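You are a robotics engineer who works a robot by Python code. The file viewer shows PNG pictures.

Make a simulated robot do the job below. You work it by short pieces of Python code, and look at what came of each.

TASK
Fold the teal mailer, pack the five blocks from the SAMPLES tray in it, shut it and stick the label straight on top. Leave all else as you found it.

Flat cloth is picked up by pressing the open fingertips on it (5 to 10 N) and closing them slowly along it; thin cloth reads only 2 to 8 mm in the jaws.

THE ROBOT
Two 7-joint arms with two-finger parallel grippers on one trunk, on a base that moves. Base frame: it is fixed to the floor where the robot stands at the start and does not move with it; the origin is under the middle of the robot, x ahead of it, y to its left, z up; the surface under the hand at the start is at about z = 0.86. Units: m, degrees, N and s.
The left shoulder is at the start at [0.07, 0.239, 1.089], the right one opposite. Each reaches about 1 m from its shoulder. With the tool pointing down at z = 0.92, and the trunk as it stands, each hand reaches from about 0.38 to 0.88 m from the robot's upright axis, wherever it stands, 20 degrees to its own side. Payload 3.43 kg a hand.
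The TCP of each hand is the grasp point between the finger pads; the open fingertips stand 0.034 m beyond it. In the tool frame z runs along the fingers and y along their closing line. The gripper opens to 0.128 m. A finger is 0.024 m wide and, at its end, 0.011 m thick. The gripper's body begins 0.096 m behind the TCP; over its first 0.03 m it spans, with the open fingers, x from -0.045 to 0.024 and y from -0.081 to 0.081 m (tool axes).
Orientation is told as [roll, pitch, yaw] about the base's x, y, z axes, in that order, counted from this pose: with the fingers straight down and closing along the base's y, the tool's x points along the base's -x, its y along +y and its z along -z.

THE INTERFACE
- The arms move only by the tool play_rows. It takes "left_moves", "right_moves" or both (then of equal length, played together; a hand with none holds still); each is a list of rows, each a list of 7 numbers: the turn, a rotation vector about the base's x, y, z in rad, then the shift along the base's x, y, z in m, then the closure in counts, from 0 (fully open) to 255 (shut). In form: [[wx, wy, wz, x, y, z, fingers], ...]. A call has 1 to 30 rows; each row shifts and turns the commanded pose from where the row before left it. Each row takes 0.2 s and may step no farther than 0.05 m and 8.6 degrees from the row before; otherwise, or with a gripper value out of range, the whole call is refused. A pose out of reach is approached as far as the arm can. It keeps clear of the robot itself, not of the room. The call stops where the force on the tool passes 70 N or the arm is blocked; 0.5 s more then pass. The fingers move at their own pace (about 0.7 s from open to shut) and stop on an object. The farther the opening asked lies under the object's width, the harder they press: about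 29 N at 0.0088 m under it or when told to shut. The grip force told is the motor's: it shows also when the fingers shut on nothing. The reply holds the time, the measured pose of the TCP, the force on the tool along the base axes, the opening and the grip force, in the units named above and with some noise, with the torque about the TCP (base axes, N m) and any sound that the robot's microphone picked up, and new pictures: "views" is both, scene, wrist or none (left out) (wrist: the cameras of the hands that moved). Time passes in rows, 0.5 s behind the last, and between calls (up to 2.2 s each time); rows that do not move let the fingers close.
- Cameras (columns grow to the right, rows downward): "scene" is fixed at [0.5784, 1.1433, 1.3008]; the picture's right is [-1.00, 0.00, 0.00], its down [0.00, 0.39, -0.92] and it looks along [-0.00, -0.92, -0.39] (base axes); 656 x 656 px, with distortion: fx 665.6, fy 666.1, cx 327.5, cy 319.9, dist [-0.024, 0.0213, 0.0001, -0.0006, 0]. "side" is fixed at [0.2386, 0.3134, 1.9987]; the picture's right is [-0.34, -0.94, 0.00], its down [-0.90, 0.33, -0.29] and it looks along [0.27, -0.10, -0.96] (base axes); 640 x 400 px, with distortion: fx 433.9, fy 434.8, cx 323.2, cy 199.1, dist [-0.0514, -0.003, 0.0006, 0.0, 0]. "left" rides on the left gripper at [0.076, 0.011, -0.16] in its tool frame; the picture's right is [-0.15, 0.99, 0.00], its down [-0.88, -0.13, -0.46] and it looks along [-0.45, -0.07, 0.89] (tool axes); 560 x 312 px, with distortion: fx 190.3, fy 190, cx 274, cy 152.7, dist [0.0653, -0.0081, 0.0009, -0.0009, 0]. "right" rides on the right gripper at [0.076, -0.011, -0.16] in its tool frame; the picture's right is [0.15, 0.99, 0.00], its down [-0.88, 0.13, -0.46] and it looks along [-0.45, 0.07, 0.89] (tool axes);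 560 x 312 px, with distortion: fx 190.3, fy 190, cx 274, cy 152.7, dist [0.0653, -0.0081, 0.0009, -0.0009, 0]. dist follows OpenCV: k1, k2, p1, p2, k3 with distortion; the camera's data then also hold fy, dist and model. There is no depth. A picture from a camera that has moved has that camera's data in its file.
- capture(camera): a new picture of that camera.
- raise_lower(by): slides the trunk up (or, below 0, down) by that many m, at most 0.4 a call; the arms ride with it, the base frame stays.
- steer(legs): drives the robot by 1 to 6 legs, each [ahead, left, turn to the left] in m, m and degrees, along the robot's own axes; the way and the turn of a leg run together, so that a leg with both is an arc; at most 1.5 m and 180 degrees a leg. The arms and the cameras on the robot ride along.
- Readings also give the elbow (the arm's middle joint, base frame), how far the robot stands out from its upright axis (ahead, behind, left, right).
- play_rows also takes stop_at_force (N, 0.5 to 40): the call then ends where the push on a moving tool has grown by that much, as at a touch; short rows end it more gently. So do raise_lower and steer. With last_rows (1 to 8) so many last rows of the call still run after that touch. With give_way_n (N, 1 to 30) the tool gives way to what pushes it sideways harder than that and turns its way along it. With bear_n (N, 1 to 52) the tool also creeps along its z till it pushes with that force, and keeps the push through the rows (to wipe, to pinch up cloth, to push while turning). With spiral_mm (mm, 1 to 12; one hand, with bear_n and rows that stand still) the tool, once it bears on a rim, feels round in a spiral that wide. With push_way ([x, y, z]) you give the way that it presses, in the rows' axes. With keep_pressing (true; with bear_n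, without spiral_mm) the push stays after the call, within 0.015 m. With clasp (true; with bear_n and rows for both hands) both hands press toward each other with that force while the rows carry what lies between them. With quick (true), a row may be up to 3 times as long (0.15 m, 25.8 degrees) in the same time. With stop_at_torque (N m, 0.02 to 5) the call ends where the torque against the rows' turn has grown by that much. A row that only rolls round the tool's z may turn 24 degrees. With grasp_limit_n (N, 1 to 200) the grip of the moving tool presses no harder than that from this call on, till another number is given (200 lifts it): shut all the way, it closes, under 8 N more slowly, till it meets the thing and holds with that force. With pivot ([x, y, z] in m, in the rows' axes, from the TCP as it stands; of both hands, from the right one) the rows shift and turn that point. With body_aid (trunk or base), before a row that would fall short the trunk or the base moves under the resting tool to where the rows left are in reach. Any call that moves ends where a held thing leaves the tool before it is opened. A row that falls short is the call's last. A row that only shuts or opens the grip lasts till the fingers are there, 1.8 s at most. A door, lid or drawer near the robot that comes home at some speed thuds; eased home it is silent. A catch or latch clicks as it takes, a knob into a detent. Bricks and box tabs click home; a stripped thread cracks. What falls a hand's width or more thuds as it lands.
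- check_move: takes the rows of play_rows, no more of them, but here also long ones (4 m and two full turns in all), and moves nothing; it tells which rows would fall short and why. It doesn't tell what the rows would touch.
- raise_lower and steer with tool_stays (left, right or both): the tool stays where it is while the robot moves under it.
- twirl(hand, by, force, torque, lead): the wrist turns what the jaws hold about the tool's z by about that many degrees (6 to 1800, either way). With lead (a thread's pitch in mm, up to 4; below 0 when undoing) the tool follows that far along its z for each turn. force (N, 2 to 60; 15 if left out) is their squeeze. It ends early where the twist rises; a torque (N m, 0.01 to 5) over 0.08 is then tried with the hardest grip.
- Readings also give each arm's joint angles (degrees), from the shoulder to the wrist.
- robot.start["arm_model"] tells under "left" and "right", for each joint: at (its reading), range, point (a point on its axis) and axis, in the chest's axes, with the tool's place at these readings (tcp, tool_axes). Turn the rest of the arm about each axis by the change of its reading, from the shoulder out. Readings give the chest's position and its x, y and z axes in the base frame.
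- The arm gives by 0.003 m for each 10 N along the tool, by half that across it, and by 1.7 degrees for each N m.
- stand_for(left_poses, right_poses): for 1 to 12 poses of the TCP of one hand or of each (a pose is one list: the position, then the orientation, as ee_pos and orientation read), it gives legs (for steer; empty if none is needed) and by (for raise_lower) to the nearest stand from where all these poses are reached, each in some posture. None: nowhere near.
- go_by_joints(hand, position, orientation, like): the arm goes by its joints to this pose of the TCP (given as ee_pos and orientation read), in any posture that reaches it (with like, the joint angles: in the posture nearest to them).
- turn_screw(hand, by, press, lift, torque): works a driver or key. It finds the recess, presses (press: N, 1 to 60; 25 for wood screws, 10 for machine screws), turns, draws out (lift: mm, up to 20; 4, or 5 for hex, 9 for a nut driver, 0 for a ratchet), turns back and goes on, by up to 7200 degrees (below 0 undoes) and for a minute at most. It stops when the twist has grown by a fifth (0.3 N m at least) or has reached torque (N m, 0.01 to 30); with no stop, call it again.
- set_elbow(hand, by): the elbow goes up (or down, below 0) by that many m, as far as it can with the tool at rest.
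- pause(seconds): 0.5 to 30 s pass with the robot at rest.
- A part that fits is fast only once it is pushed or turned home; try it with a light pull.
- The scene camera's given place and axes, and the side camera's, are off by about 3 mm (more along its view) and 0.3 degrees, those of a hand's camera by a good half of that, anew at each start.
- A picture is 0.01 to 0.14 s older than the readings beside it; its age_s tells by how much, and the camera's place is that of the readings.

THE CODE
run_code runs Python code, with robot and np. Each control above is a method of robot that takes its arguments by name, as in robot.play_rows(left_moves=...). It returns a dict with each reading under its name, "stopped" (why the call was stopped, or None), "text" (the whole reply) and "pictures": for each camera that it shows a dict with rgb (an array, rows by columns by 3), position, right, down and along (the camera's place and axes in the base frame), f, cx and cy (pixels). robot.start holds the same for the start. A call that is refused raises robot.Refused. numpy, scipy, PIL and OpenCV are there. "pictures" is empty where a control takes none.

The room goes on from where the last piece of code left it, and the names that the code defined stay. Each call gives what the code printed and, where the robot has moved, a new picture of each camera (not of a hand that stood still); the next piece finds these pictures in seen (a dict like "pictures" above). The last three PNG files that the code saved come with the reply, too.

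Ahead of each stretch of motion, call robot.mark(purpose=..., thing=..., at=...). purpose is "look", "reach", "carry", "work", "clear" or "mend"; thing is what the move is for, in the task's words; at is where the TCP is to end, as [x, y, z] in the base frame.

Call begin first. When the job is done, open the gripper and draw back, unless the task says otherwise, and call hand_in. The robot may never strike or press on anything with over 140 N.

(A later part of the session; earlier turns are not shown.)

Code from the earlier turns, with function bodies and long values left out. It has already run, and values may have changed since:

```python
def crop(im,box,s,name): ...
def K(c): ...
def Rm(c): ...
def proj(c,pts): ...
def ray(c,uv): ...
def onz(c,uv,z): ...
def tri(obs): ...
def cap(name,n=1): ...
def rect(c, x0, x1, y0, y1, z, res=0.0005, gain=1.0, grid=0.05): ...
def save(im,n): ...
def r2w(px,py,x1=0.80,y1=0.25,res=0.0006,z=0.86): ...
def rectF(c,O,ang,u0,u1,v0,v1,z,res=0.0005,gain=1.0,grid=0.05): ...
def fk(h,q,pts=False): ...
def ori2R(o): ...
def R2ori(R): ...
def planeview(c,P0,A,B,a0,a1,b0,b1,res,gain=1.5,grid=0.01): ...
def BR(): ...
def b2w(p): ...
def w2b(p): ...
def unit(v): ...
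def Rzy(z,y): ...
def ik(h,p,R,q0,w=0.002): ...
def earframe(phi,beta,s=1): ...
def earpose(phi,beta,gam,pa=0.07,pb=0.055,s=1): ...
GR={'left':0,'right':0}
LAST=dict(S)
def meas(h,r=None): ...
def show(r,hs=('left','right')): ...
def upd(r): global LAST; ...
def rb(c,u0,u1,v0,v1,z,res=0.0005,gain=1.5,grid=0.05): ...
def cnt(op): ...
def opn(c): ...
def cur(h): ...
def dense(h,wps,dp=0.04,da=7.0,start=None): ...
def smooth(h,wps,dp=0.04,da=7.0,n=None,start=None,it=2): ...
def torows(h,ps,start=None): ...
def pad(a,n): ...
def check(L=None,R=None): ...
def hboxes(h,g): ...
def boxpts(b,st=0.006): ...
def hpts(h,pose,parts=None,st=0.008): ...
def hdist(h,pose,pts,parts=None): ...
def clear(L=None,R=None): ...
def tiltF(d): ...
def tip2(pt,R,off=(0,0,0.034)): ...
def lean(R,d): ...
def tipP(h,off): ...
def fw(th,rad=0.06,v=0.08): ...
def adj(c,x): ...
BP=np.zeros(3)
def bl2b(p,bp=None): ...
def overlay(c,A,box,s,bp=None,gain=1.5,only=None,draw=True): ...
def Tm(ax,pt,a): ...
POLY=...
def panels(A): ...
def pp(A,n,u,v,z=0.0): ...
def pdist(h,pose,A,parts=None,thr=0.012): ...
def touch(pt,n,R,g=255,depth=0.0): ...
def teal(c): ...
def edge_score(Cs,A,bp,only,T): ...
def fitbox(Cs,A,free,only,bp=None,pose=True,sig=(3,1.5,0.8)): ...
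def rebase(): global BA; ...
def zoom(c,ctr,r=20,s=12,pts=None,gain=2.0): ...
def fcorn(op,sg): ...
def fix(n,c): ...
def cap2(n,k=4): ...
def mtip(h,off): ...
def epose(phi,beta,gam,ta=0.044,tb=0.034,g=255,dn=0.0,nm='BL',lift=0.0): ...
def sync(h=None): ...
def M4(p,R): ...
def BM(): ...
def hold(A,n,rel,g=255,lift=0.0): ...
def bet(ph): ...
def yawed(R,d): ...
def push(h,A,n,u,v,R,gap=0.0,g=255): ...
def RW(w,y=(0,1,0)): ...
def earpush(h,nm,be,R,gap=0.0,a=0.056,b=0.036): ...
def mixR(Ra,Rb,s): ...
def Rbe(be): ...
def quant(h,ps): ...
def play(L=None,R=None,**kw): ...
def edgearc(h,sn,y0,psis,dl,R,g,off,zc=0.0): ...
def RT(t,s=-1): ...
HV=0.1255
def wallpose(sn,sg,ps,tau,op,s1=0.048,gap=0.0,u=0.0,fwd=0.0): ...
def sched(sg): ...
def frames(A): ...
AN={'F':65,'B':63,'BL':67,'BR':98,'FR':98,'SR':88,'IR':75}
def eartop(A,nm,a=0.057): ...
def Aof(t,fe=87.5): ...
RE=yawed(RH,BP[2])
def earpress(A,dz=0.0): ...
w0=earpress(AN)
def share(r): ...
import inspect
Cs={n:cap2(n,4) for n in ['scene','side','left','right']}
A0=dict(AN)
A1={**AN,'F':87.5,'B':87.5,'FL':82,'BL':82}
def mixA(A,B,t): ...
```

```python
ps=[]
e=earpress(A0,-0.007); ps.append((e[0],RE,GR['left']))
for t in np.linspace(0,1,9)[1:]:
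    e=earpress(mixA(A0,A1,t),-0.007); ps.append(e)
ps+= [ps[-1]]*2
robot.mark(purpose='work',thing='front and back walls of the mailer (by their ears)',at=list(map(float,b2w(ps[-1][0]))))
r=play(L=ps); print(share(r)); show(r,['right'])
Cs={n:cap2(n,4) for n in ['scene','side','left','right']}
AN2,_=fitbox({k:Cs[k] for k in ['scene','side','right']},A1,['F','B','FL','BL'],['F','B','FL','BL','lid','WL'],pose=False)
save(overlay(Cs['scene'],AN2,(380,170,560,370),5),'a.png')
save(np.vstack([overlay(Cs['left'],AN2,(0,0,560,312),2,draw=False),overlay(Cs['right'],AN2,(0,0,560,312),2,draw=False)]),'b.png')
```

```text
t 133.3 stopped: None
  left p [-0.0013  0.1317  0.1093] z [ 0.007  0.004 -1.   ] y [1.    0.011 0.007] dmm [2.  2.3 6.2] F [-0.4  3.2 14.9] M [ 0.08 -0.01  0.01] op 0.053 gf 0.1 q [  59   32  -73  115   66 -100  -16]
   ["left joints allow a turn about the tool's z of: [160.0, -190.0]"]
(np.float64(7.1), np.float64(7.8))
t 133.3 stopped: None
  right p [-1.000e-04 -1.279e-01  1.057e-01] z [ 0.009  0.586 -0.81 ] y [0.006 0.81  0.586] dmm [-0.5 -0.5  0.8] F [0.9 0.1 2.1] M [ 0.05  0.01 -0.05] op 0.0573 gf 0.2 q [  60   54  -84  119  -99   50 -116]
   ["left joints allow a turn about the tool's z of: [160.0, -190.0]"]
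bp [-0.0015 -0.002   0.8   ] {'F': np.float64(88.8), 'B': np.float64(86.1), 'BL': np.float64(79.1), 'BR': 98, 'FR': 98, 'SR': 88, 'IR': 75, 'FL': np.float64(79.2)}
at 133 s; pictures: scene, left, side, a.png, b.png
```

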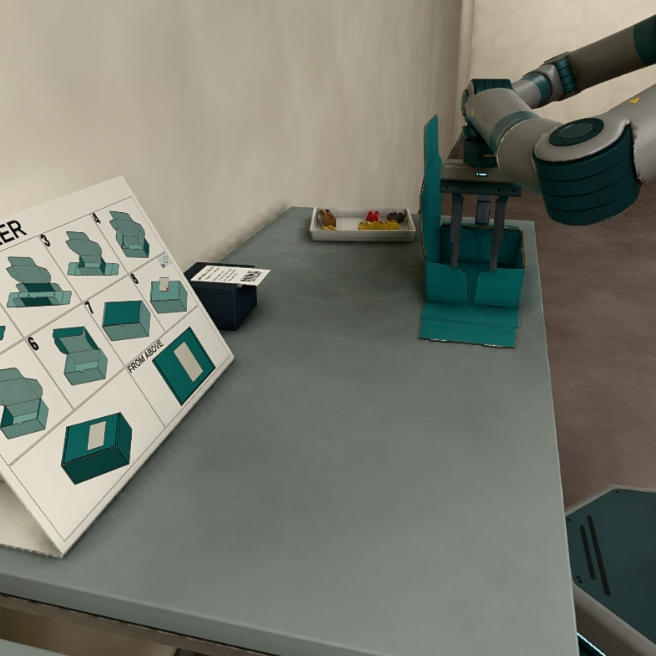

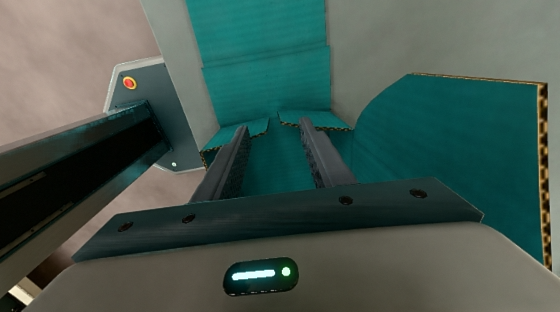

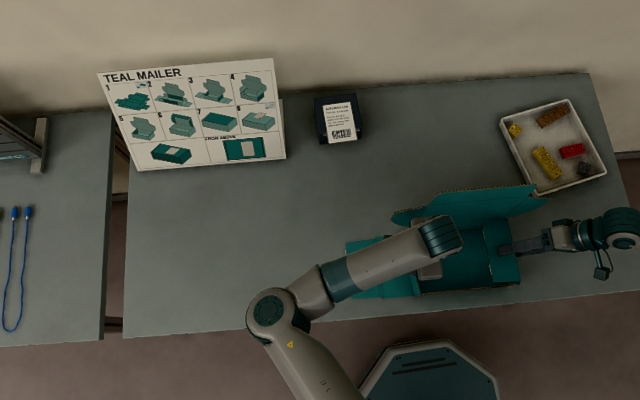

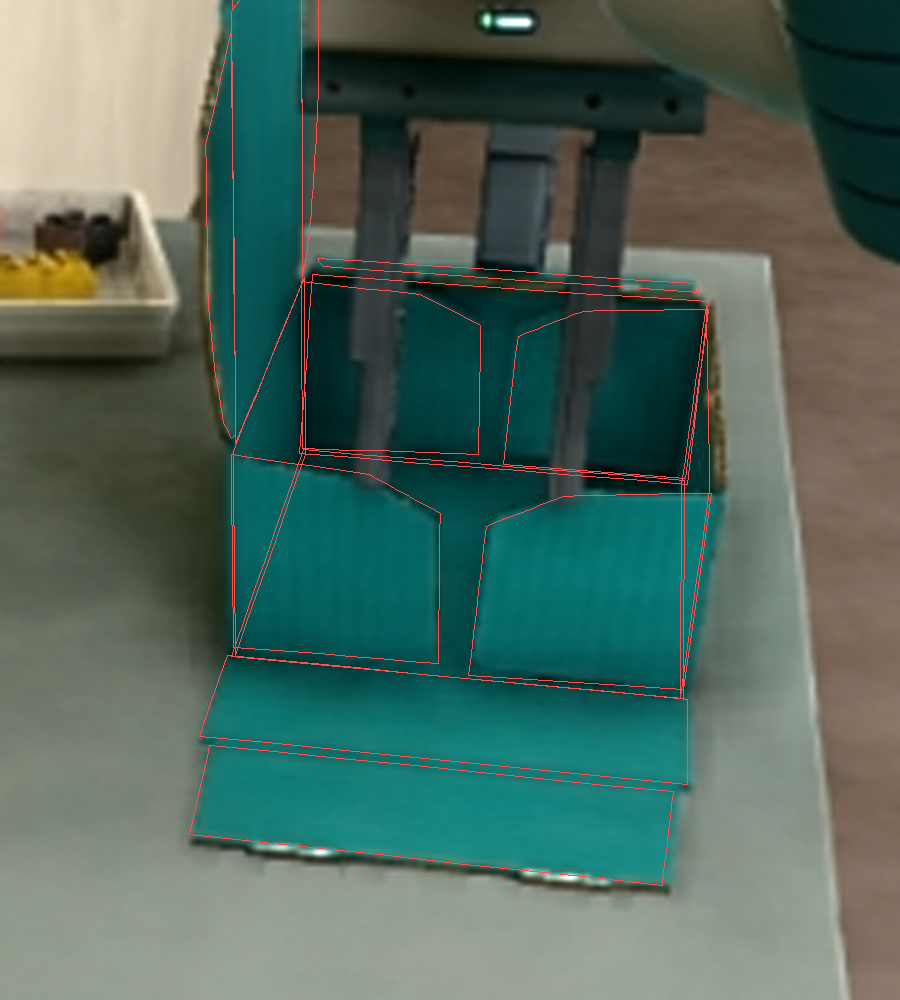

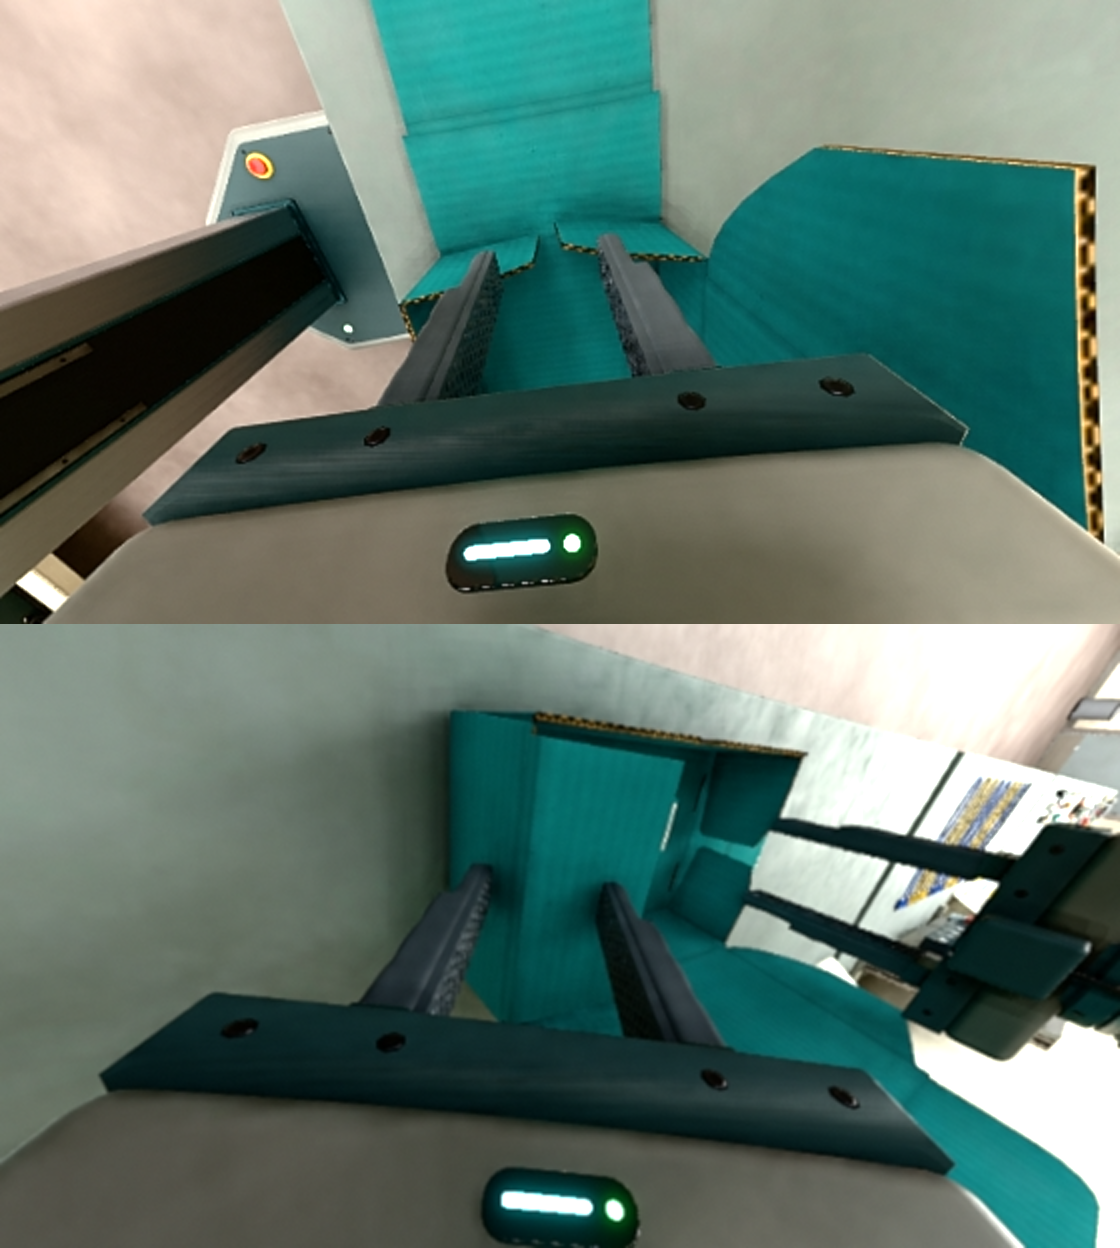

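```python
AN.update({'F':87.5,'B':86.1,'FL':79,'BL':79,'FR':90,'BR':90})
def stageC(sn,ps,tau,sg=89.0,gapo=0.0,s1=0.048):
    s=1 if sn=='L' else -1
    def f(op):
        p,R,g=wallpose(sn,sg,ps,tau,op,s1=s1)
        tip=p+R@np.array([0,s*op/2,0.034])
        q,n=pp({'S'+sn:sg},'S'+sn,0,s*(HV+0.04))
        return (tip-q)@(-n)-gapo
    from scipy.optimize import brentq
    op=brentq(f,0.0,0.12); return wallpose(sn,sg,ps,tau,op,s1=s1)
print(cur('right')[0],opn(GR['right']))
for ps_,tau in [(75,36),(84,35),(95,32),(105,28),(115,24),(125,20),(135,15),(145,10),(155,6),(165,3),(172,1),(178,0),(181,0)]:
    p=stageC('R',ps_,tau); A={**AN,'SR':89,'IR':ps_}
    tipi=p[0]+p[1]@np.array([0,opn(p[2])/2,0.034]); tipo=p[0]+p[1]@np.array([0,-opn(p[2])/2,0.034])
    print(ps_,tau,p[0].round(4),round(opn(p[2]),4),tipi[1:].round(4),tipo[1:].round(4),'tab',pp(A,'IR',0.04,-0.2885,0.0015)[0][1:].round(4),pdist('right',p,A,thr=0.006))
print(POLY['IR'])
```

```text
[ 0.00039066 -0.12738685  0.10488851] 0.057
75 36 [ 0.0003 -0.1297  0.1092] 0.0517 [-0.0888  0.0969] [-0.1306  0.0665] tab [-0.0484  0.1068] {'FR': (0.0046, 'tip-'), 'BR': (0.0046, 'tip-'), 'SR': (0.0011, 'tip-'), 'IR': (0.0004, 'tip+')}
84 35 [ 0.0003 -0.1282  0.1033] 0.0533 [-0.0869  0.0908] [-0.1305  0.0602] tab [-0.0454  0.0943] {'FR': (0.0045, 'tip-'), 'BR': (0.0046, 'tip-'), 'SR': (0.0005, 'tip-'), 'IR': (0.0005, 'tip+')}
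95 32 [ 0.0002 -0.1261  0.0979] 0.0526 [-0.0859  0.083 ] [-0.1304  0.0552] tab [-0.0445  0.0787] {'FR': (0.0044, 'tip-'), 'BR': (0.0044, 'tip-'), 'SR': (0.0004, 'tip-'), 'IR': (0.0006, 'tip+')}
105 28 [ 0.0002 -0.1242  0.0942] 0.05 [-0.0862  0.0759] [-0.1304  0.0525] tab [-0.0462  0.0646] {'FR': (0.0045, 'tip-'), 'BR': (0.0044, 'tip-'), 'SR': (0.0005, 'tip-'), 'IR': (0.0006, 'tip+')}
115 24 [ 0.0002 -0.1228  0.0906] 0.0467 [-0.0877  0.0691] [-0.1303  0.0501] tab [-0.0503  0.051 ] {'FR': (0.0044, 'tip-'), 'BR': (0.0044, 'tip-'), 'SR': (0.0004, 'tip-'), 'IR': (0.0006, 'tip+')}
125 20 [ 0.0002 -0.1219  0.0873] 0.0425 [-0.0903  0.0626] [-0.1303  0.048 ] tab [-0.0566  0.0384] {'FR': (0.0043, 'tip-'), 'BR': (0.0045, 'tip-'), 'SR': (0.0002, 'tip-'), 'IR': (0.0006, 'tip+')}
135 15 [ 0.0002 -0.121   0.0847] 0.0375 [-0.094   0.0567] [-0.1303  0.047 ] tab [-0.065   0.0271] {'FR': (0.0043, 'tip-'), 'BR': (0.0043, 'tip-'), 'SR': (0.0004, 'tip-'), 'IR': (0.0006, 'tip+')}
145 10 [ 0.0002 -0.1204  0.0822] 0.0321 [-0.0986  0.0515] [-0.1303  0.0459] tab [-0.0752  0.0175] {'FR': (0.0043, 'tip-'), 'BR': (0.0043, 'tip-'), 'SR': (0.0005, 'tip-'), 'IR': (0.0006, 'tip+')}
155 6 [ 0.0002 -0.1207  0.0797] 0.0263 [-0.104   0.0472] [-0.1302  0.0445] tab [-0.0868  0.0097] {'FR': (0.0042, 'tip-'), 'BR': (0.0042, 'tip-'), 'SR': (0.0001, 'tip-'), 'IR': (0.0006, 'tip+')}
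165 3 [ 0.0002 -0.1219  0.0774] 0.0202 [-0.11   0.044] [-0.1302  0.0429] tab [-0.0996  0.0041] {'FR': (0.0043, 'tip-'), 'BR': (0.0042, 'tip-'), 'SR': (0.0, 'tip-'), 'IR': (0.0006, 'tip+')}
172 1 [ 0.0002 -0.1229  0.0762] 0.0157 [-0.1145  0.0423] [-0.1302  0.0421] tab [-0.109   0.0016] {'FR': (0.0042, 'tip-'), 'BR': (0.0042, 'tip-'), 'SR': (0.0, 'tip-'), 'IR': (0.0005, 'tip+')}
178 0 [ 0.0002 -0.1243  0.0754] 0.0117 [-0.1184  0.0414] [-0.1302  0.0414] tab [-0.1172  0.0003] {'FR': (0.0042, 'tip-'), 'BR': (0.0042, 'tip-'), 'SR': (-0.0007, 'tip-'), 'IR': (0.0002, 'tip+')}
181 0 [ 0.0002 -0.1253  0.075 ] 0.0097 [-0.1204  0.041 ] [-0.1302  0.041 ] tab [-0.1214  0.    ] {'FR': (0.0026, 'tip+'), 'BR': (0.0026, 'tip+'), 'SR': (-0.0007, 'tip-'), 'IR': (0.0, 'tip+')}
[(-0.076, -0.2095), (0.076, -0.2095), (0.073, -0.284), (-0.073, -0.284)]
at 133 s; pictures: none, as the robot has not moved
```

```python
SC=[(90,33.5),(100,30),(110,26),(120,22),(129,18),(138,13.5),(147,9),(155,6)]
ps=[stageC('R',a,b) for a,b in SC]; ps+=[ps[-1]]*2
print(check(None,ps))
robot.mark(purpose='work',thing='right inner wall of the mailer',at=list(map(float,b2w(ps[-1][0]))))
r=play(R=ps); show(r,['left']); print(share(r))
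AN.update({'SR':89,'IR':155})
Cs={n:cap2(n,4) for n in ['scene','side','left','right']}
save(np.hstack([overlay(Cs['scene'],AN,(410,180,540,320),5),overlay(Cs['scene'],AN,(410,180,540,320),5,gain=2.5,draw=False)]),'a.png')
save(overlay(Cs['right'],AN,(140,0,420,220),4,draw=False,gain=2),'b.png')
```

```text
check(10): every row is in reach
None
t 135.4 stopped: None
  right p [-0.0008 -0.1219  0.081 ] z [-0.005  0.103 -0.995] y [-0.015  0.995  0.103] dmm [-1.  -1.2  1.3] F [0.  1.  1.8] M [ 0.07 -0.05  0.02] op 0.0265 gf 1.2 q [  69   38  -92  117 -110   79  -97]
   ["right joints allow a turn about the tool's z of: [290.0, -80.0]"]
t 135.4 stopped: None
  left p [-0.0013  0.1313  0.1094] z [ 0.007  0.    -1.   ] y [1.    0.011 0.007] dmm [2.  1.9 6.3] F [ 0.1  1.1 13.9] M [-0.   -0.02  0.01] op 0.0532 gf 0.0 q [  59   32  -73  115   66 -100  -16]
   ["right joints allow a turn about the tool's z of: [290.0, -80.0]"]
(np.float64(6.7), np.float64(7.2))
at 135 s; pictures: scene, right, side, a.png, b.png
```

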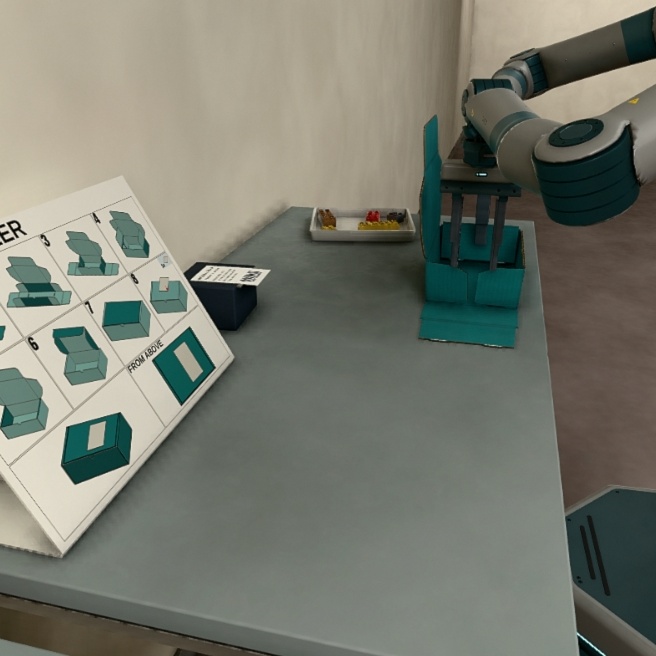

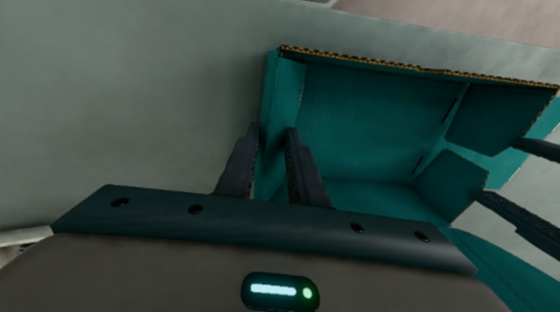

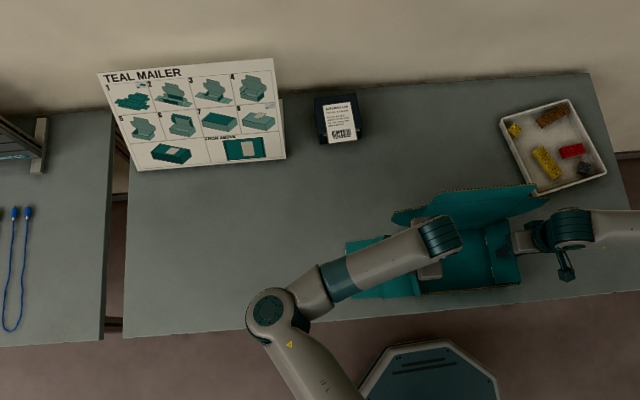

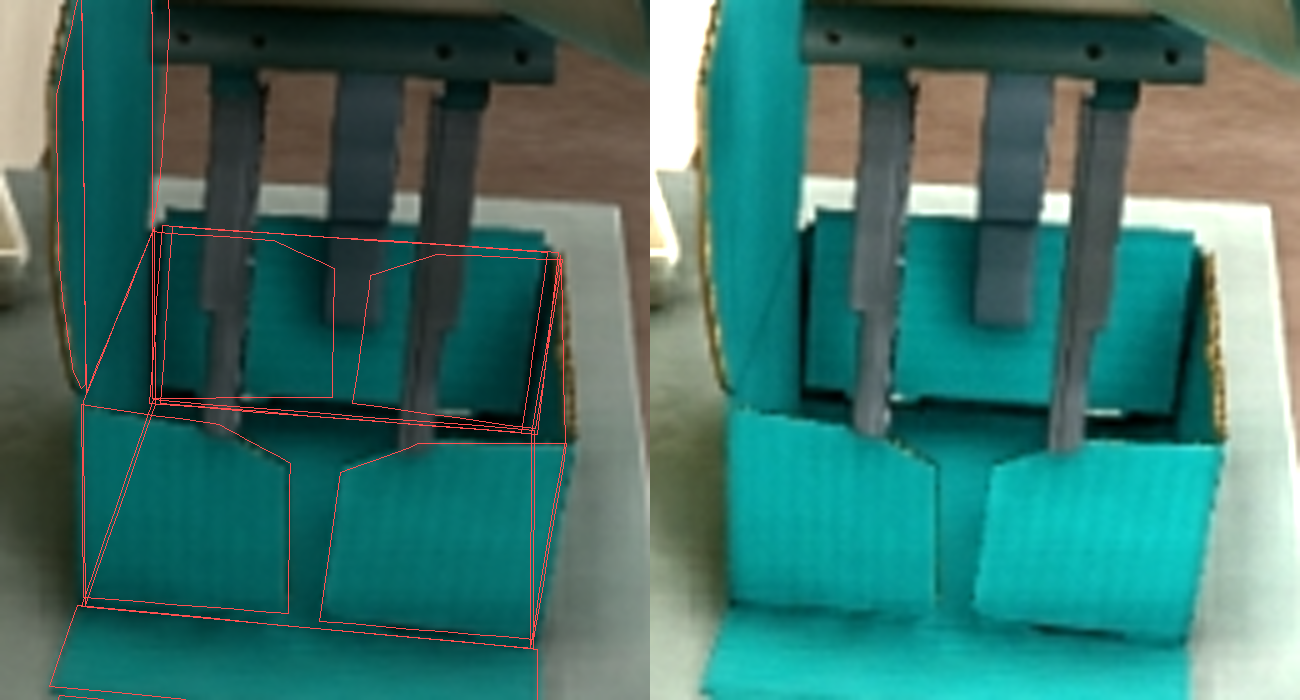

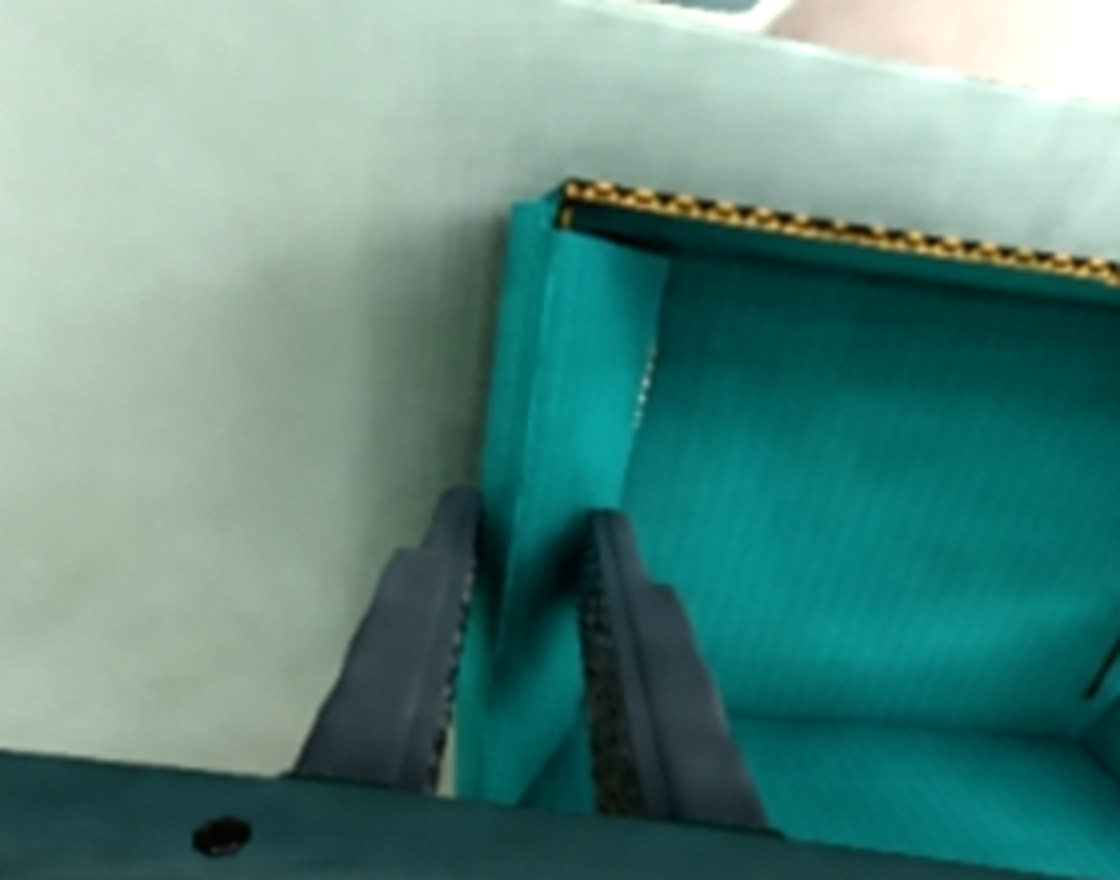

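```python
ps=[stageC('R',a,b) for a,b in [(163,3.5),(171,1),(178,0)]]
e=stageC('R',180,0); pe=(e[0]+[0,0.0005,-0.003],e[1],cnt(0.006))
ps+=[pe]*4
robot.mark(purpose='work',thing='right inner wall of the mailer',at=list(map(float,b2w(pe[0]))))
r=play(R=ps); show(r,['left']); print(r['text'][-400:])
AN.update({'SR':89.5,'IR':180})
Cs={n:cap2(n,4) for n in ['scene','side','left','right']}
save(np.hstack([overlay(Cs['scene'],AN,(410,180,540,320),5),overlay(Cs['scene'],AN,(410,180,540,320),5,gain=2.5,draw=False)]),'a.png')
save(overlay(Cs['right'],AN,(140,0,420,220),4,draw=False,gain=2),'b.png')
```

```text
t 137.3 stopped: None
  right p [-0.0006 -0.122   0.0763] z [-0.002 -0.    -1.   ] y [-0.018  1.     0.   ] dmm [-0.8  2.5  4.2] F [-1.6  1.4  8.7] M [ 0.17 -0.09 -0.03] op 0.0117 gf 17.3 q [  70   35  -94  116 -111   84  -95]
   ["right joints allow a turn about the tool's z of: [280.0, -80.0]"]
t 137.3 stopped: None
  left p [-0.0014  0.1318  0.1093] z [ 0.007  0.    -1.   ] y [1.    0.011 0.007] dmm [1.9 2.4 6.2] F [ 0.6  2.3 14.6] M [0.04 0.03 0.03] op 0.0533 gf 0.1 q [  59   32  -73  115   66 -100  -16]
   ["right joints allow a turn about the tool's z of: [280.0, -80.0]"]
9, 115.7, -111.1, 83.6, -94.9]
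right_elbow: [0.1071, -0.4941, 1.2214]
right joints allow a turn about the tool's z of: [280.0, -80.0]
trunk travel left (down, up): [-0.829, 0.111]
robot x, y, heading: [-0.2042, 0.0436, -12.1]
stands out: [0.576, 0.299, 0.514, 0.528]
chest position: [-0.2001, 0.0429, 1.3498]
chest axes: [[0.9784, -0.2067, -0.0023], [0.2067, 0.9784, -0.0004], [0.0023, -0.0001, 1.0]]
at 139 s; pictures: scene, right, side, a.png, b.png
```

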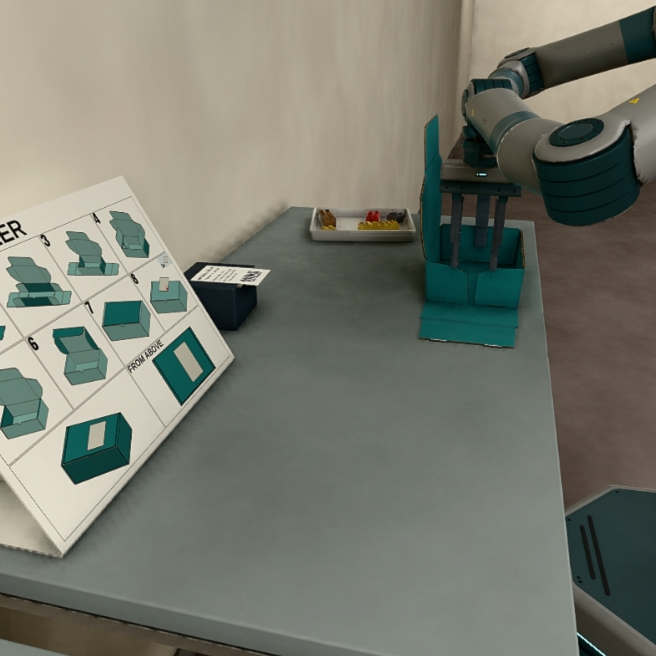

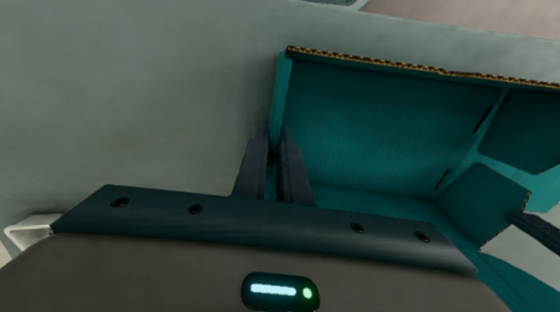

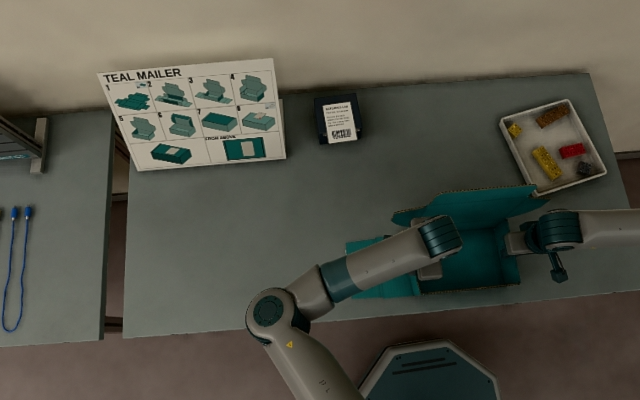

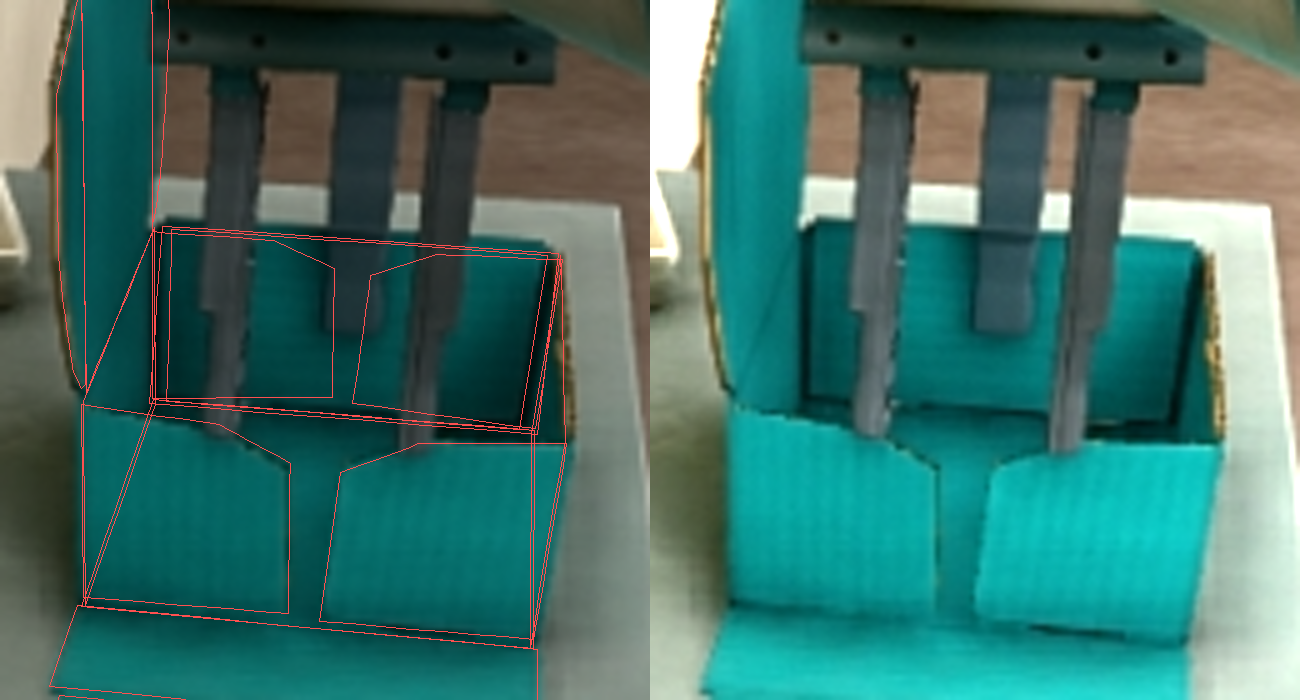

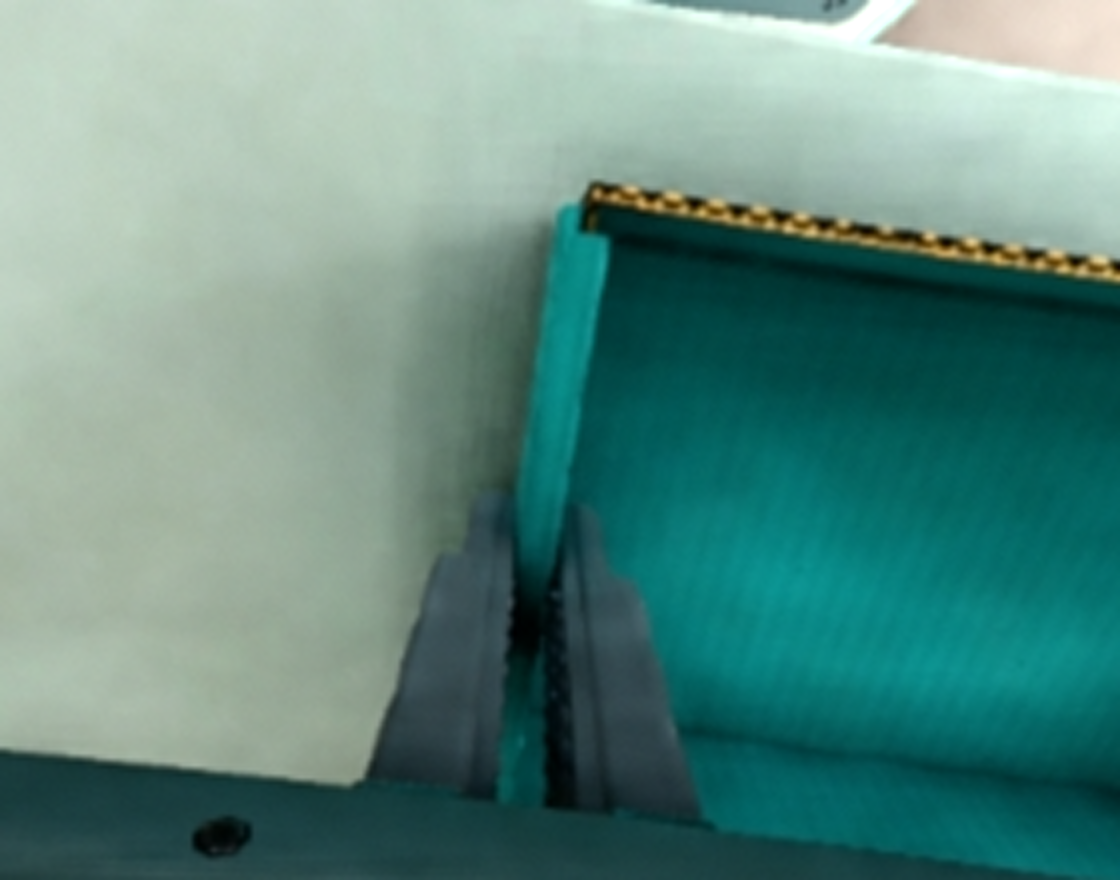

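```python
print(r['text']); print([k for k in r.keys()])
Cs['scene']=cap2('scene',12)
save(np.hstack([overlay(Cs['scene'],AN,(432,215,532,280),7,gain=3.5,draw=False),overlay(Cs['scene'],AN,(432,215,532,280),7,gain=3.5,only=['IR','SR','base'])]),'a.png')
Cs['right']=cap2('right',8)
save(np.hstack([overlay(Cs['right'],AN,(240,30,340,170),7,draw=False,gain=3),overlay(Cs['right'],AN,(240,30,340,170),7,gain=3,only=['IR','SR','base','F'])]),'b.png')
Cs['side']=cap2('side',12)
save(np.hstack([overlay(Cs['side'],AN,(460,200,540,300),8,draw=False,gain=3),overlay(Cs['side'],AN,(460,200,540,300),8,gain=3,only=['IR','SR','base','F'])]),'c.png')
```

```text
clock: 137.3
left_ee_pos: [0.3212, 0.0561, 0.9693]
left_orientation: [0.4, 0.0, -105.3]
left_ft_force: [1.2, 2.0, 14.6]
left_mean force: [1.49, 0.98, 13.97]
left_moment: [0.05, 0.02, 0.03]
left_opening: 0.0533
left_grasp_force: 0.1
left_joint angles: [59.1, 31.7, -73.1, 114.7, 65.5, -99.9, -16.5]
left_elbow: [0.2803, 0.3914, 1.1588]
right_ee_pos: [0.2524, -0.1882, 0.9363]
right_orientation: [0.0, 0.1, -14.9]
right_ft_force: [-1.2, 1.8, 8.7]
right_mean force: [0.19, 4.47, 9.88]
right_moment: [0.14, -0.13, -0.03]
right_opening: 0.0117
right_grasp_force: 17.3
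right_joint angles: [70.4, 35.2, -93.9, 115.7, -111.1, 83.6, -94.9]
right_elbow: [0.1071, -0.4941, 1.2214]
right joints allow a turn about the tool's z of: [280.0, -80.0]
trunk travel left (down, up): [-0.829, 0.111]
robot x, y, heading: [-0.2042, 0.0436, -12.1]
stands out: [0.576, 0.299, 0.514, 0.528]
chest position: [-0.2001, 0.0429, 1.3498]
chest axes: [[0.9784, -0.2067, -0.0023], [0.2067, 0.9784, -0.0004], [0.0023, -0.0001, 1.0]]
['stopped', 'text', 'clock', 'left_ee_pos', 'left_orientation', 'left_ft_force', 'left_mean force', 'left_moment', 'left_opening', 'left_grasp_force', 'left_joint angles', 'left_elbow', 'right_ee_pos', 'right_orientation', 'right_ft_force', 'right_mean force', 'right_moment', 'right_opening', 'right_grasp_force', 'right_joint angles', 'right_elbow', "right joints allow a turn about the tool's z of", 'trunk travel left (down, up)', 'robot x, y, heading', 'stands out', 'chest position', 'chest axes', 'pictures']
at 139 s; pictures: a.png, b.png, c.png
```

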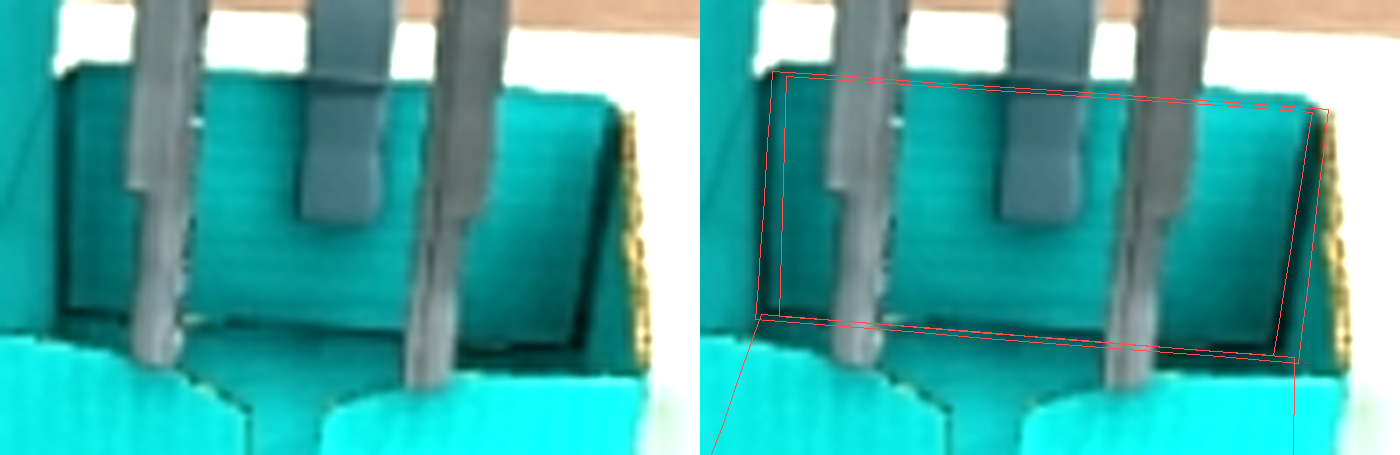

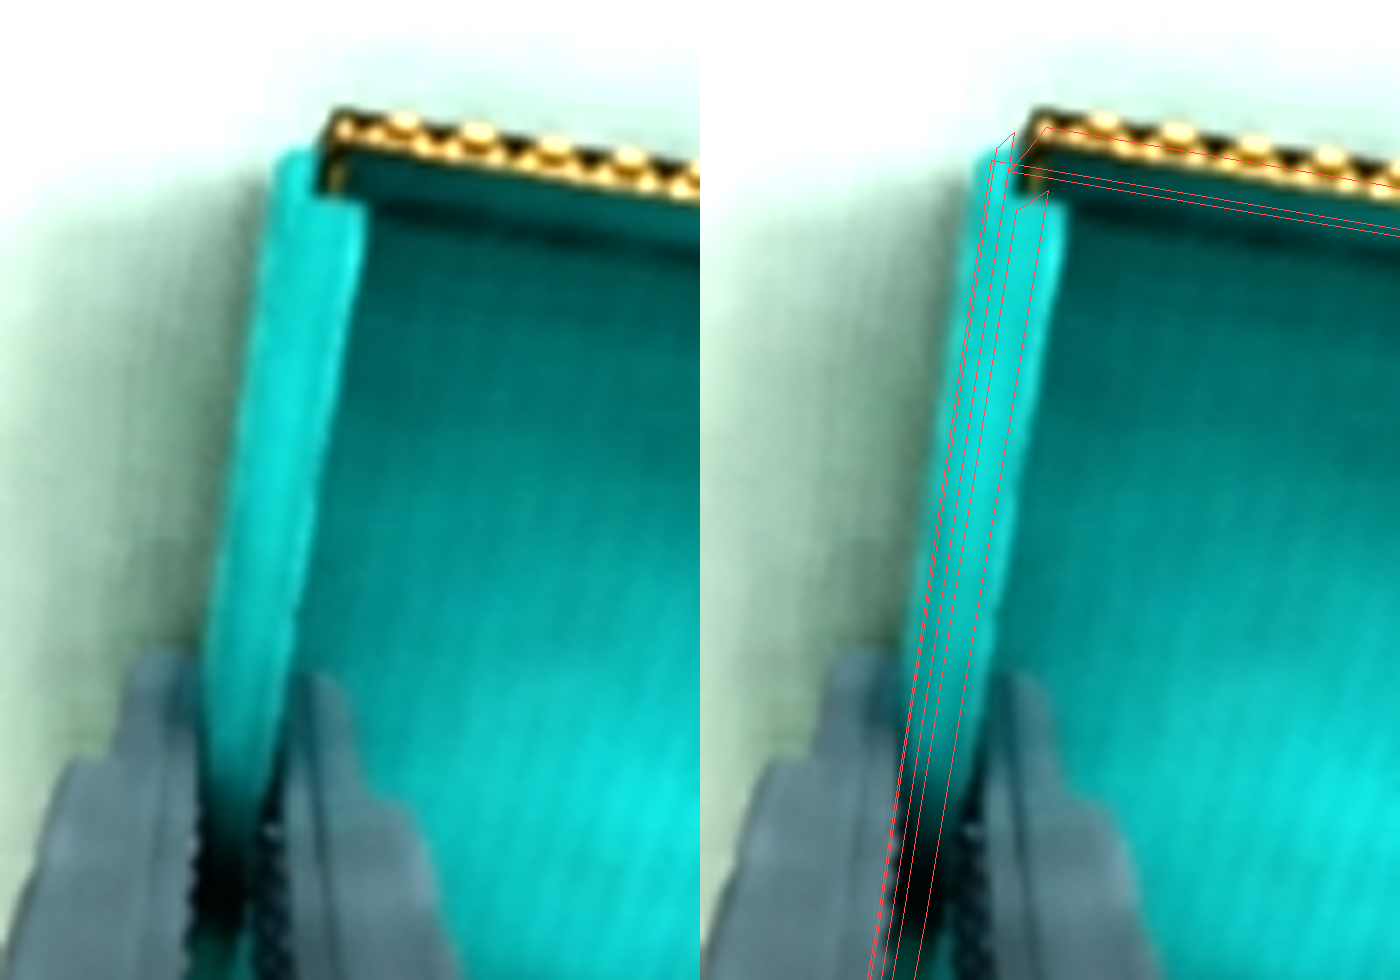

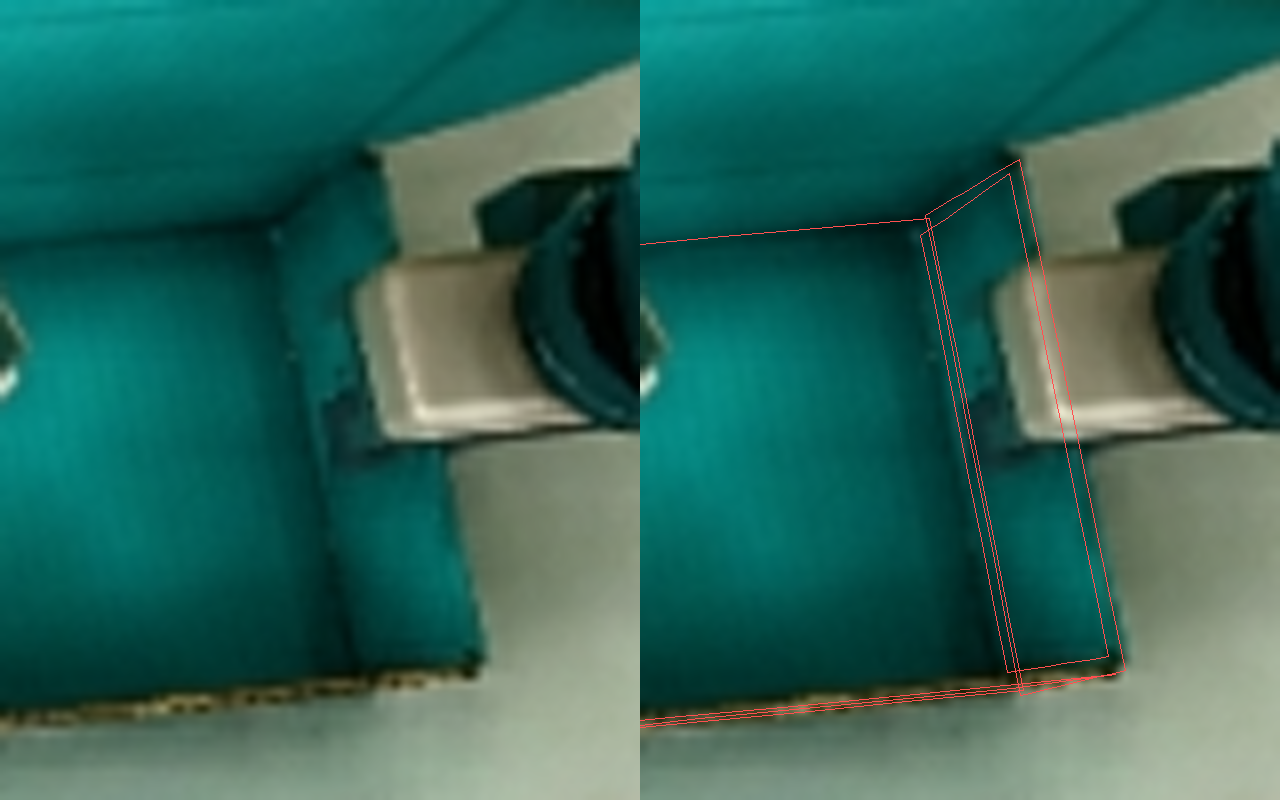

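```python
def snd(r):
    k=[(a,b) for a,b in r.items() if a not in('text','pictures') and ('sound' in a.lower() or 'heard' in a.lower() or 'mic' in a.lower())]
    if k: print('SOUND',k)
p,R,g=cur('right')
p1=p+[0,0.0005,0.003]
robot.mark(purpose='work',thing='right inner wall of the mailer (tabs into slots)',at=list(map(float,b2w(p1))))
r=play(R=[(p1,R,255)]*4); snd(r); print(r['right_mean force'])
```

```text
t 140.3 stopped: None
  right p [-0.0002 -0.1248  0.0748] z [-0.005 -0.007 -1.   ] y [-0.019  1.    -0.007] dmm [-0.4 -0.8 -0.3] F [ 2.5 -1.9 -0.2] M [ 0.04 -0.07  0.  ] op 0.0085 gf 8.2 q [  70   35  -94  116 -111   84  -95]
   ["right joints allow a turn about the tool's z of: [280.0, -80.0]"]
[0.37, -1.57, 0.35]
at 140 s; pictures: scene, side
```

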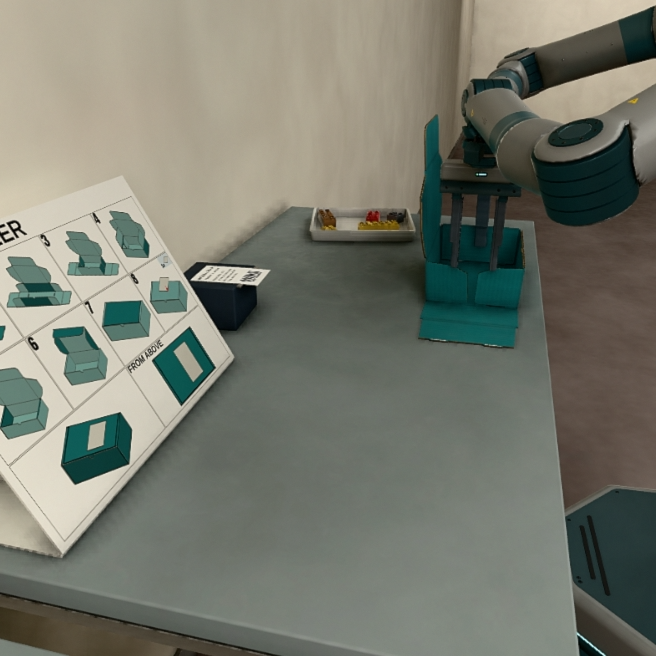

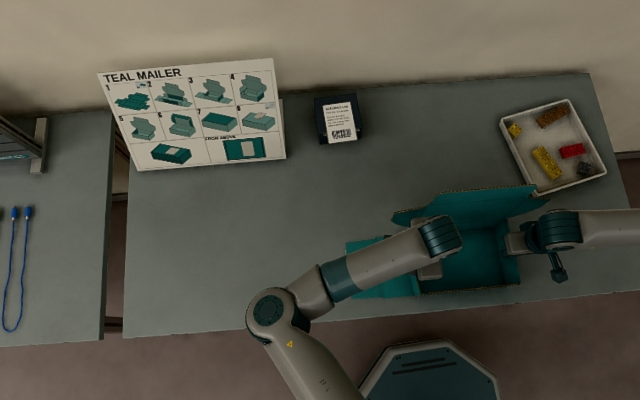

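```python
print(r['text'][:900])
r=upd(robot.pause(seconds=0.5)); show(r); snd(r)
Cs['scene']=cap2('scene',12)
save(np.hstack([overlay(Cs['scene'],AN,(432,215,532,280),7,gain=3.5,draw=False),overlay(Cs['scene'],AN,(432,215,532,280),7,gain=3.5,only=['IR','SR','base'])]),'a.png')
Cs['right']=cap2('right',8)
save(np.hstack([overlay(Cs['right'],AN,(240,30,340,170),7,draw=False,gain=3),overlay(Cs['right'],AN,(240,30,340,170),7,gain=3,only=['IR','SR','base','F'])]),'b.png')
```

```text
clock: 140.3
left_ee_pos: [0.3212, 0.056, 0.9692]
left_orientation: [0.3, 0.1, -105.3]
left_ft_force: [-0.1, 3.3, 13.6]
left_mean force: [-0.11, 3.05, 14.25]
left_moment: [0.09, 0.0, 0.03]
left_opening: 0.0529
left_grasp_force: 0.0
left_joint angles: [59.1, 31.7, -73.2, 114.8, 65.5, -100.1, -16.4]
left_elbow: [0.2821, 0.3888, 1.1622]
right_ee_pos: [0.252, -0.191, 0.9348]
right_orientation: [-0.4, 0.3, -14.8]
right_ft_force: [1.9, -2.5, -0.2]
right_mean force: [0.37, -1.57, 0.35]
right_moment: [0.02, -0.08, 0.0]
right_opening: 0.0085
right_grasp_force: 8.2
right_joint angles: [70.4, 35.1, -94.0, 115.7, -111.1, 83.8, -94.7]
right_elbow: [0.1071, -0.4941, 1.2214]
right joints allow a turn about the tool's z of: [280.0, -80.0]
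trunk travel left (down, up): [-0.829, 0.111]
robot x, y, heading: [-0.2041, 0.0436, -12.1]
stands out: [0.576, 0.299, 0.514, 0.529]
chest position: [-0.1983, 0.0416, 
t 140.8 stopped: None
  left p [-0.0013  0.1316  0.1092] z [ 0.005  0.002 -1.   ] y [1.    0.011 0.005] dmm [2.  2.2 6.1] F [-2.   2.9 12.7] M [ 0.02 -0.03  0.04] op 0.0529 gf 0.0 q [  59   32  -73  115   66 -100  -16]
  right p [-0.0004 -0.1248  0.0749] z [-0.005 -0.007 -1.   ] y [-0.019  1.    -0.007] dmm [-0.6 -0.9 -0.2] F [ 1.3 -1.8 -0.4] M [ 0.03 -0.07 -0.02] op 0.0085 gf 8.6 q [  70   35  -94  116 -111   84  -95]
at 141 s; pictures: scene, side, a.png, b.png
```

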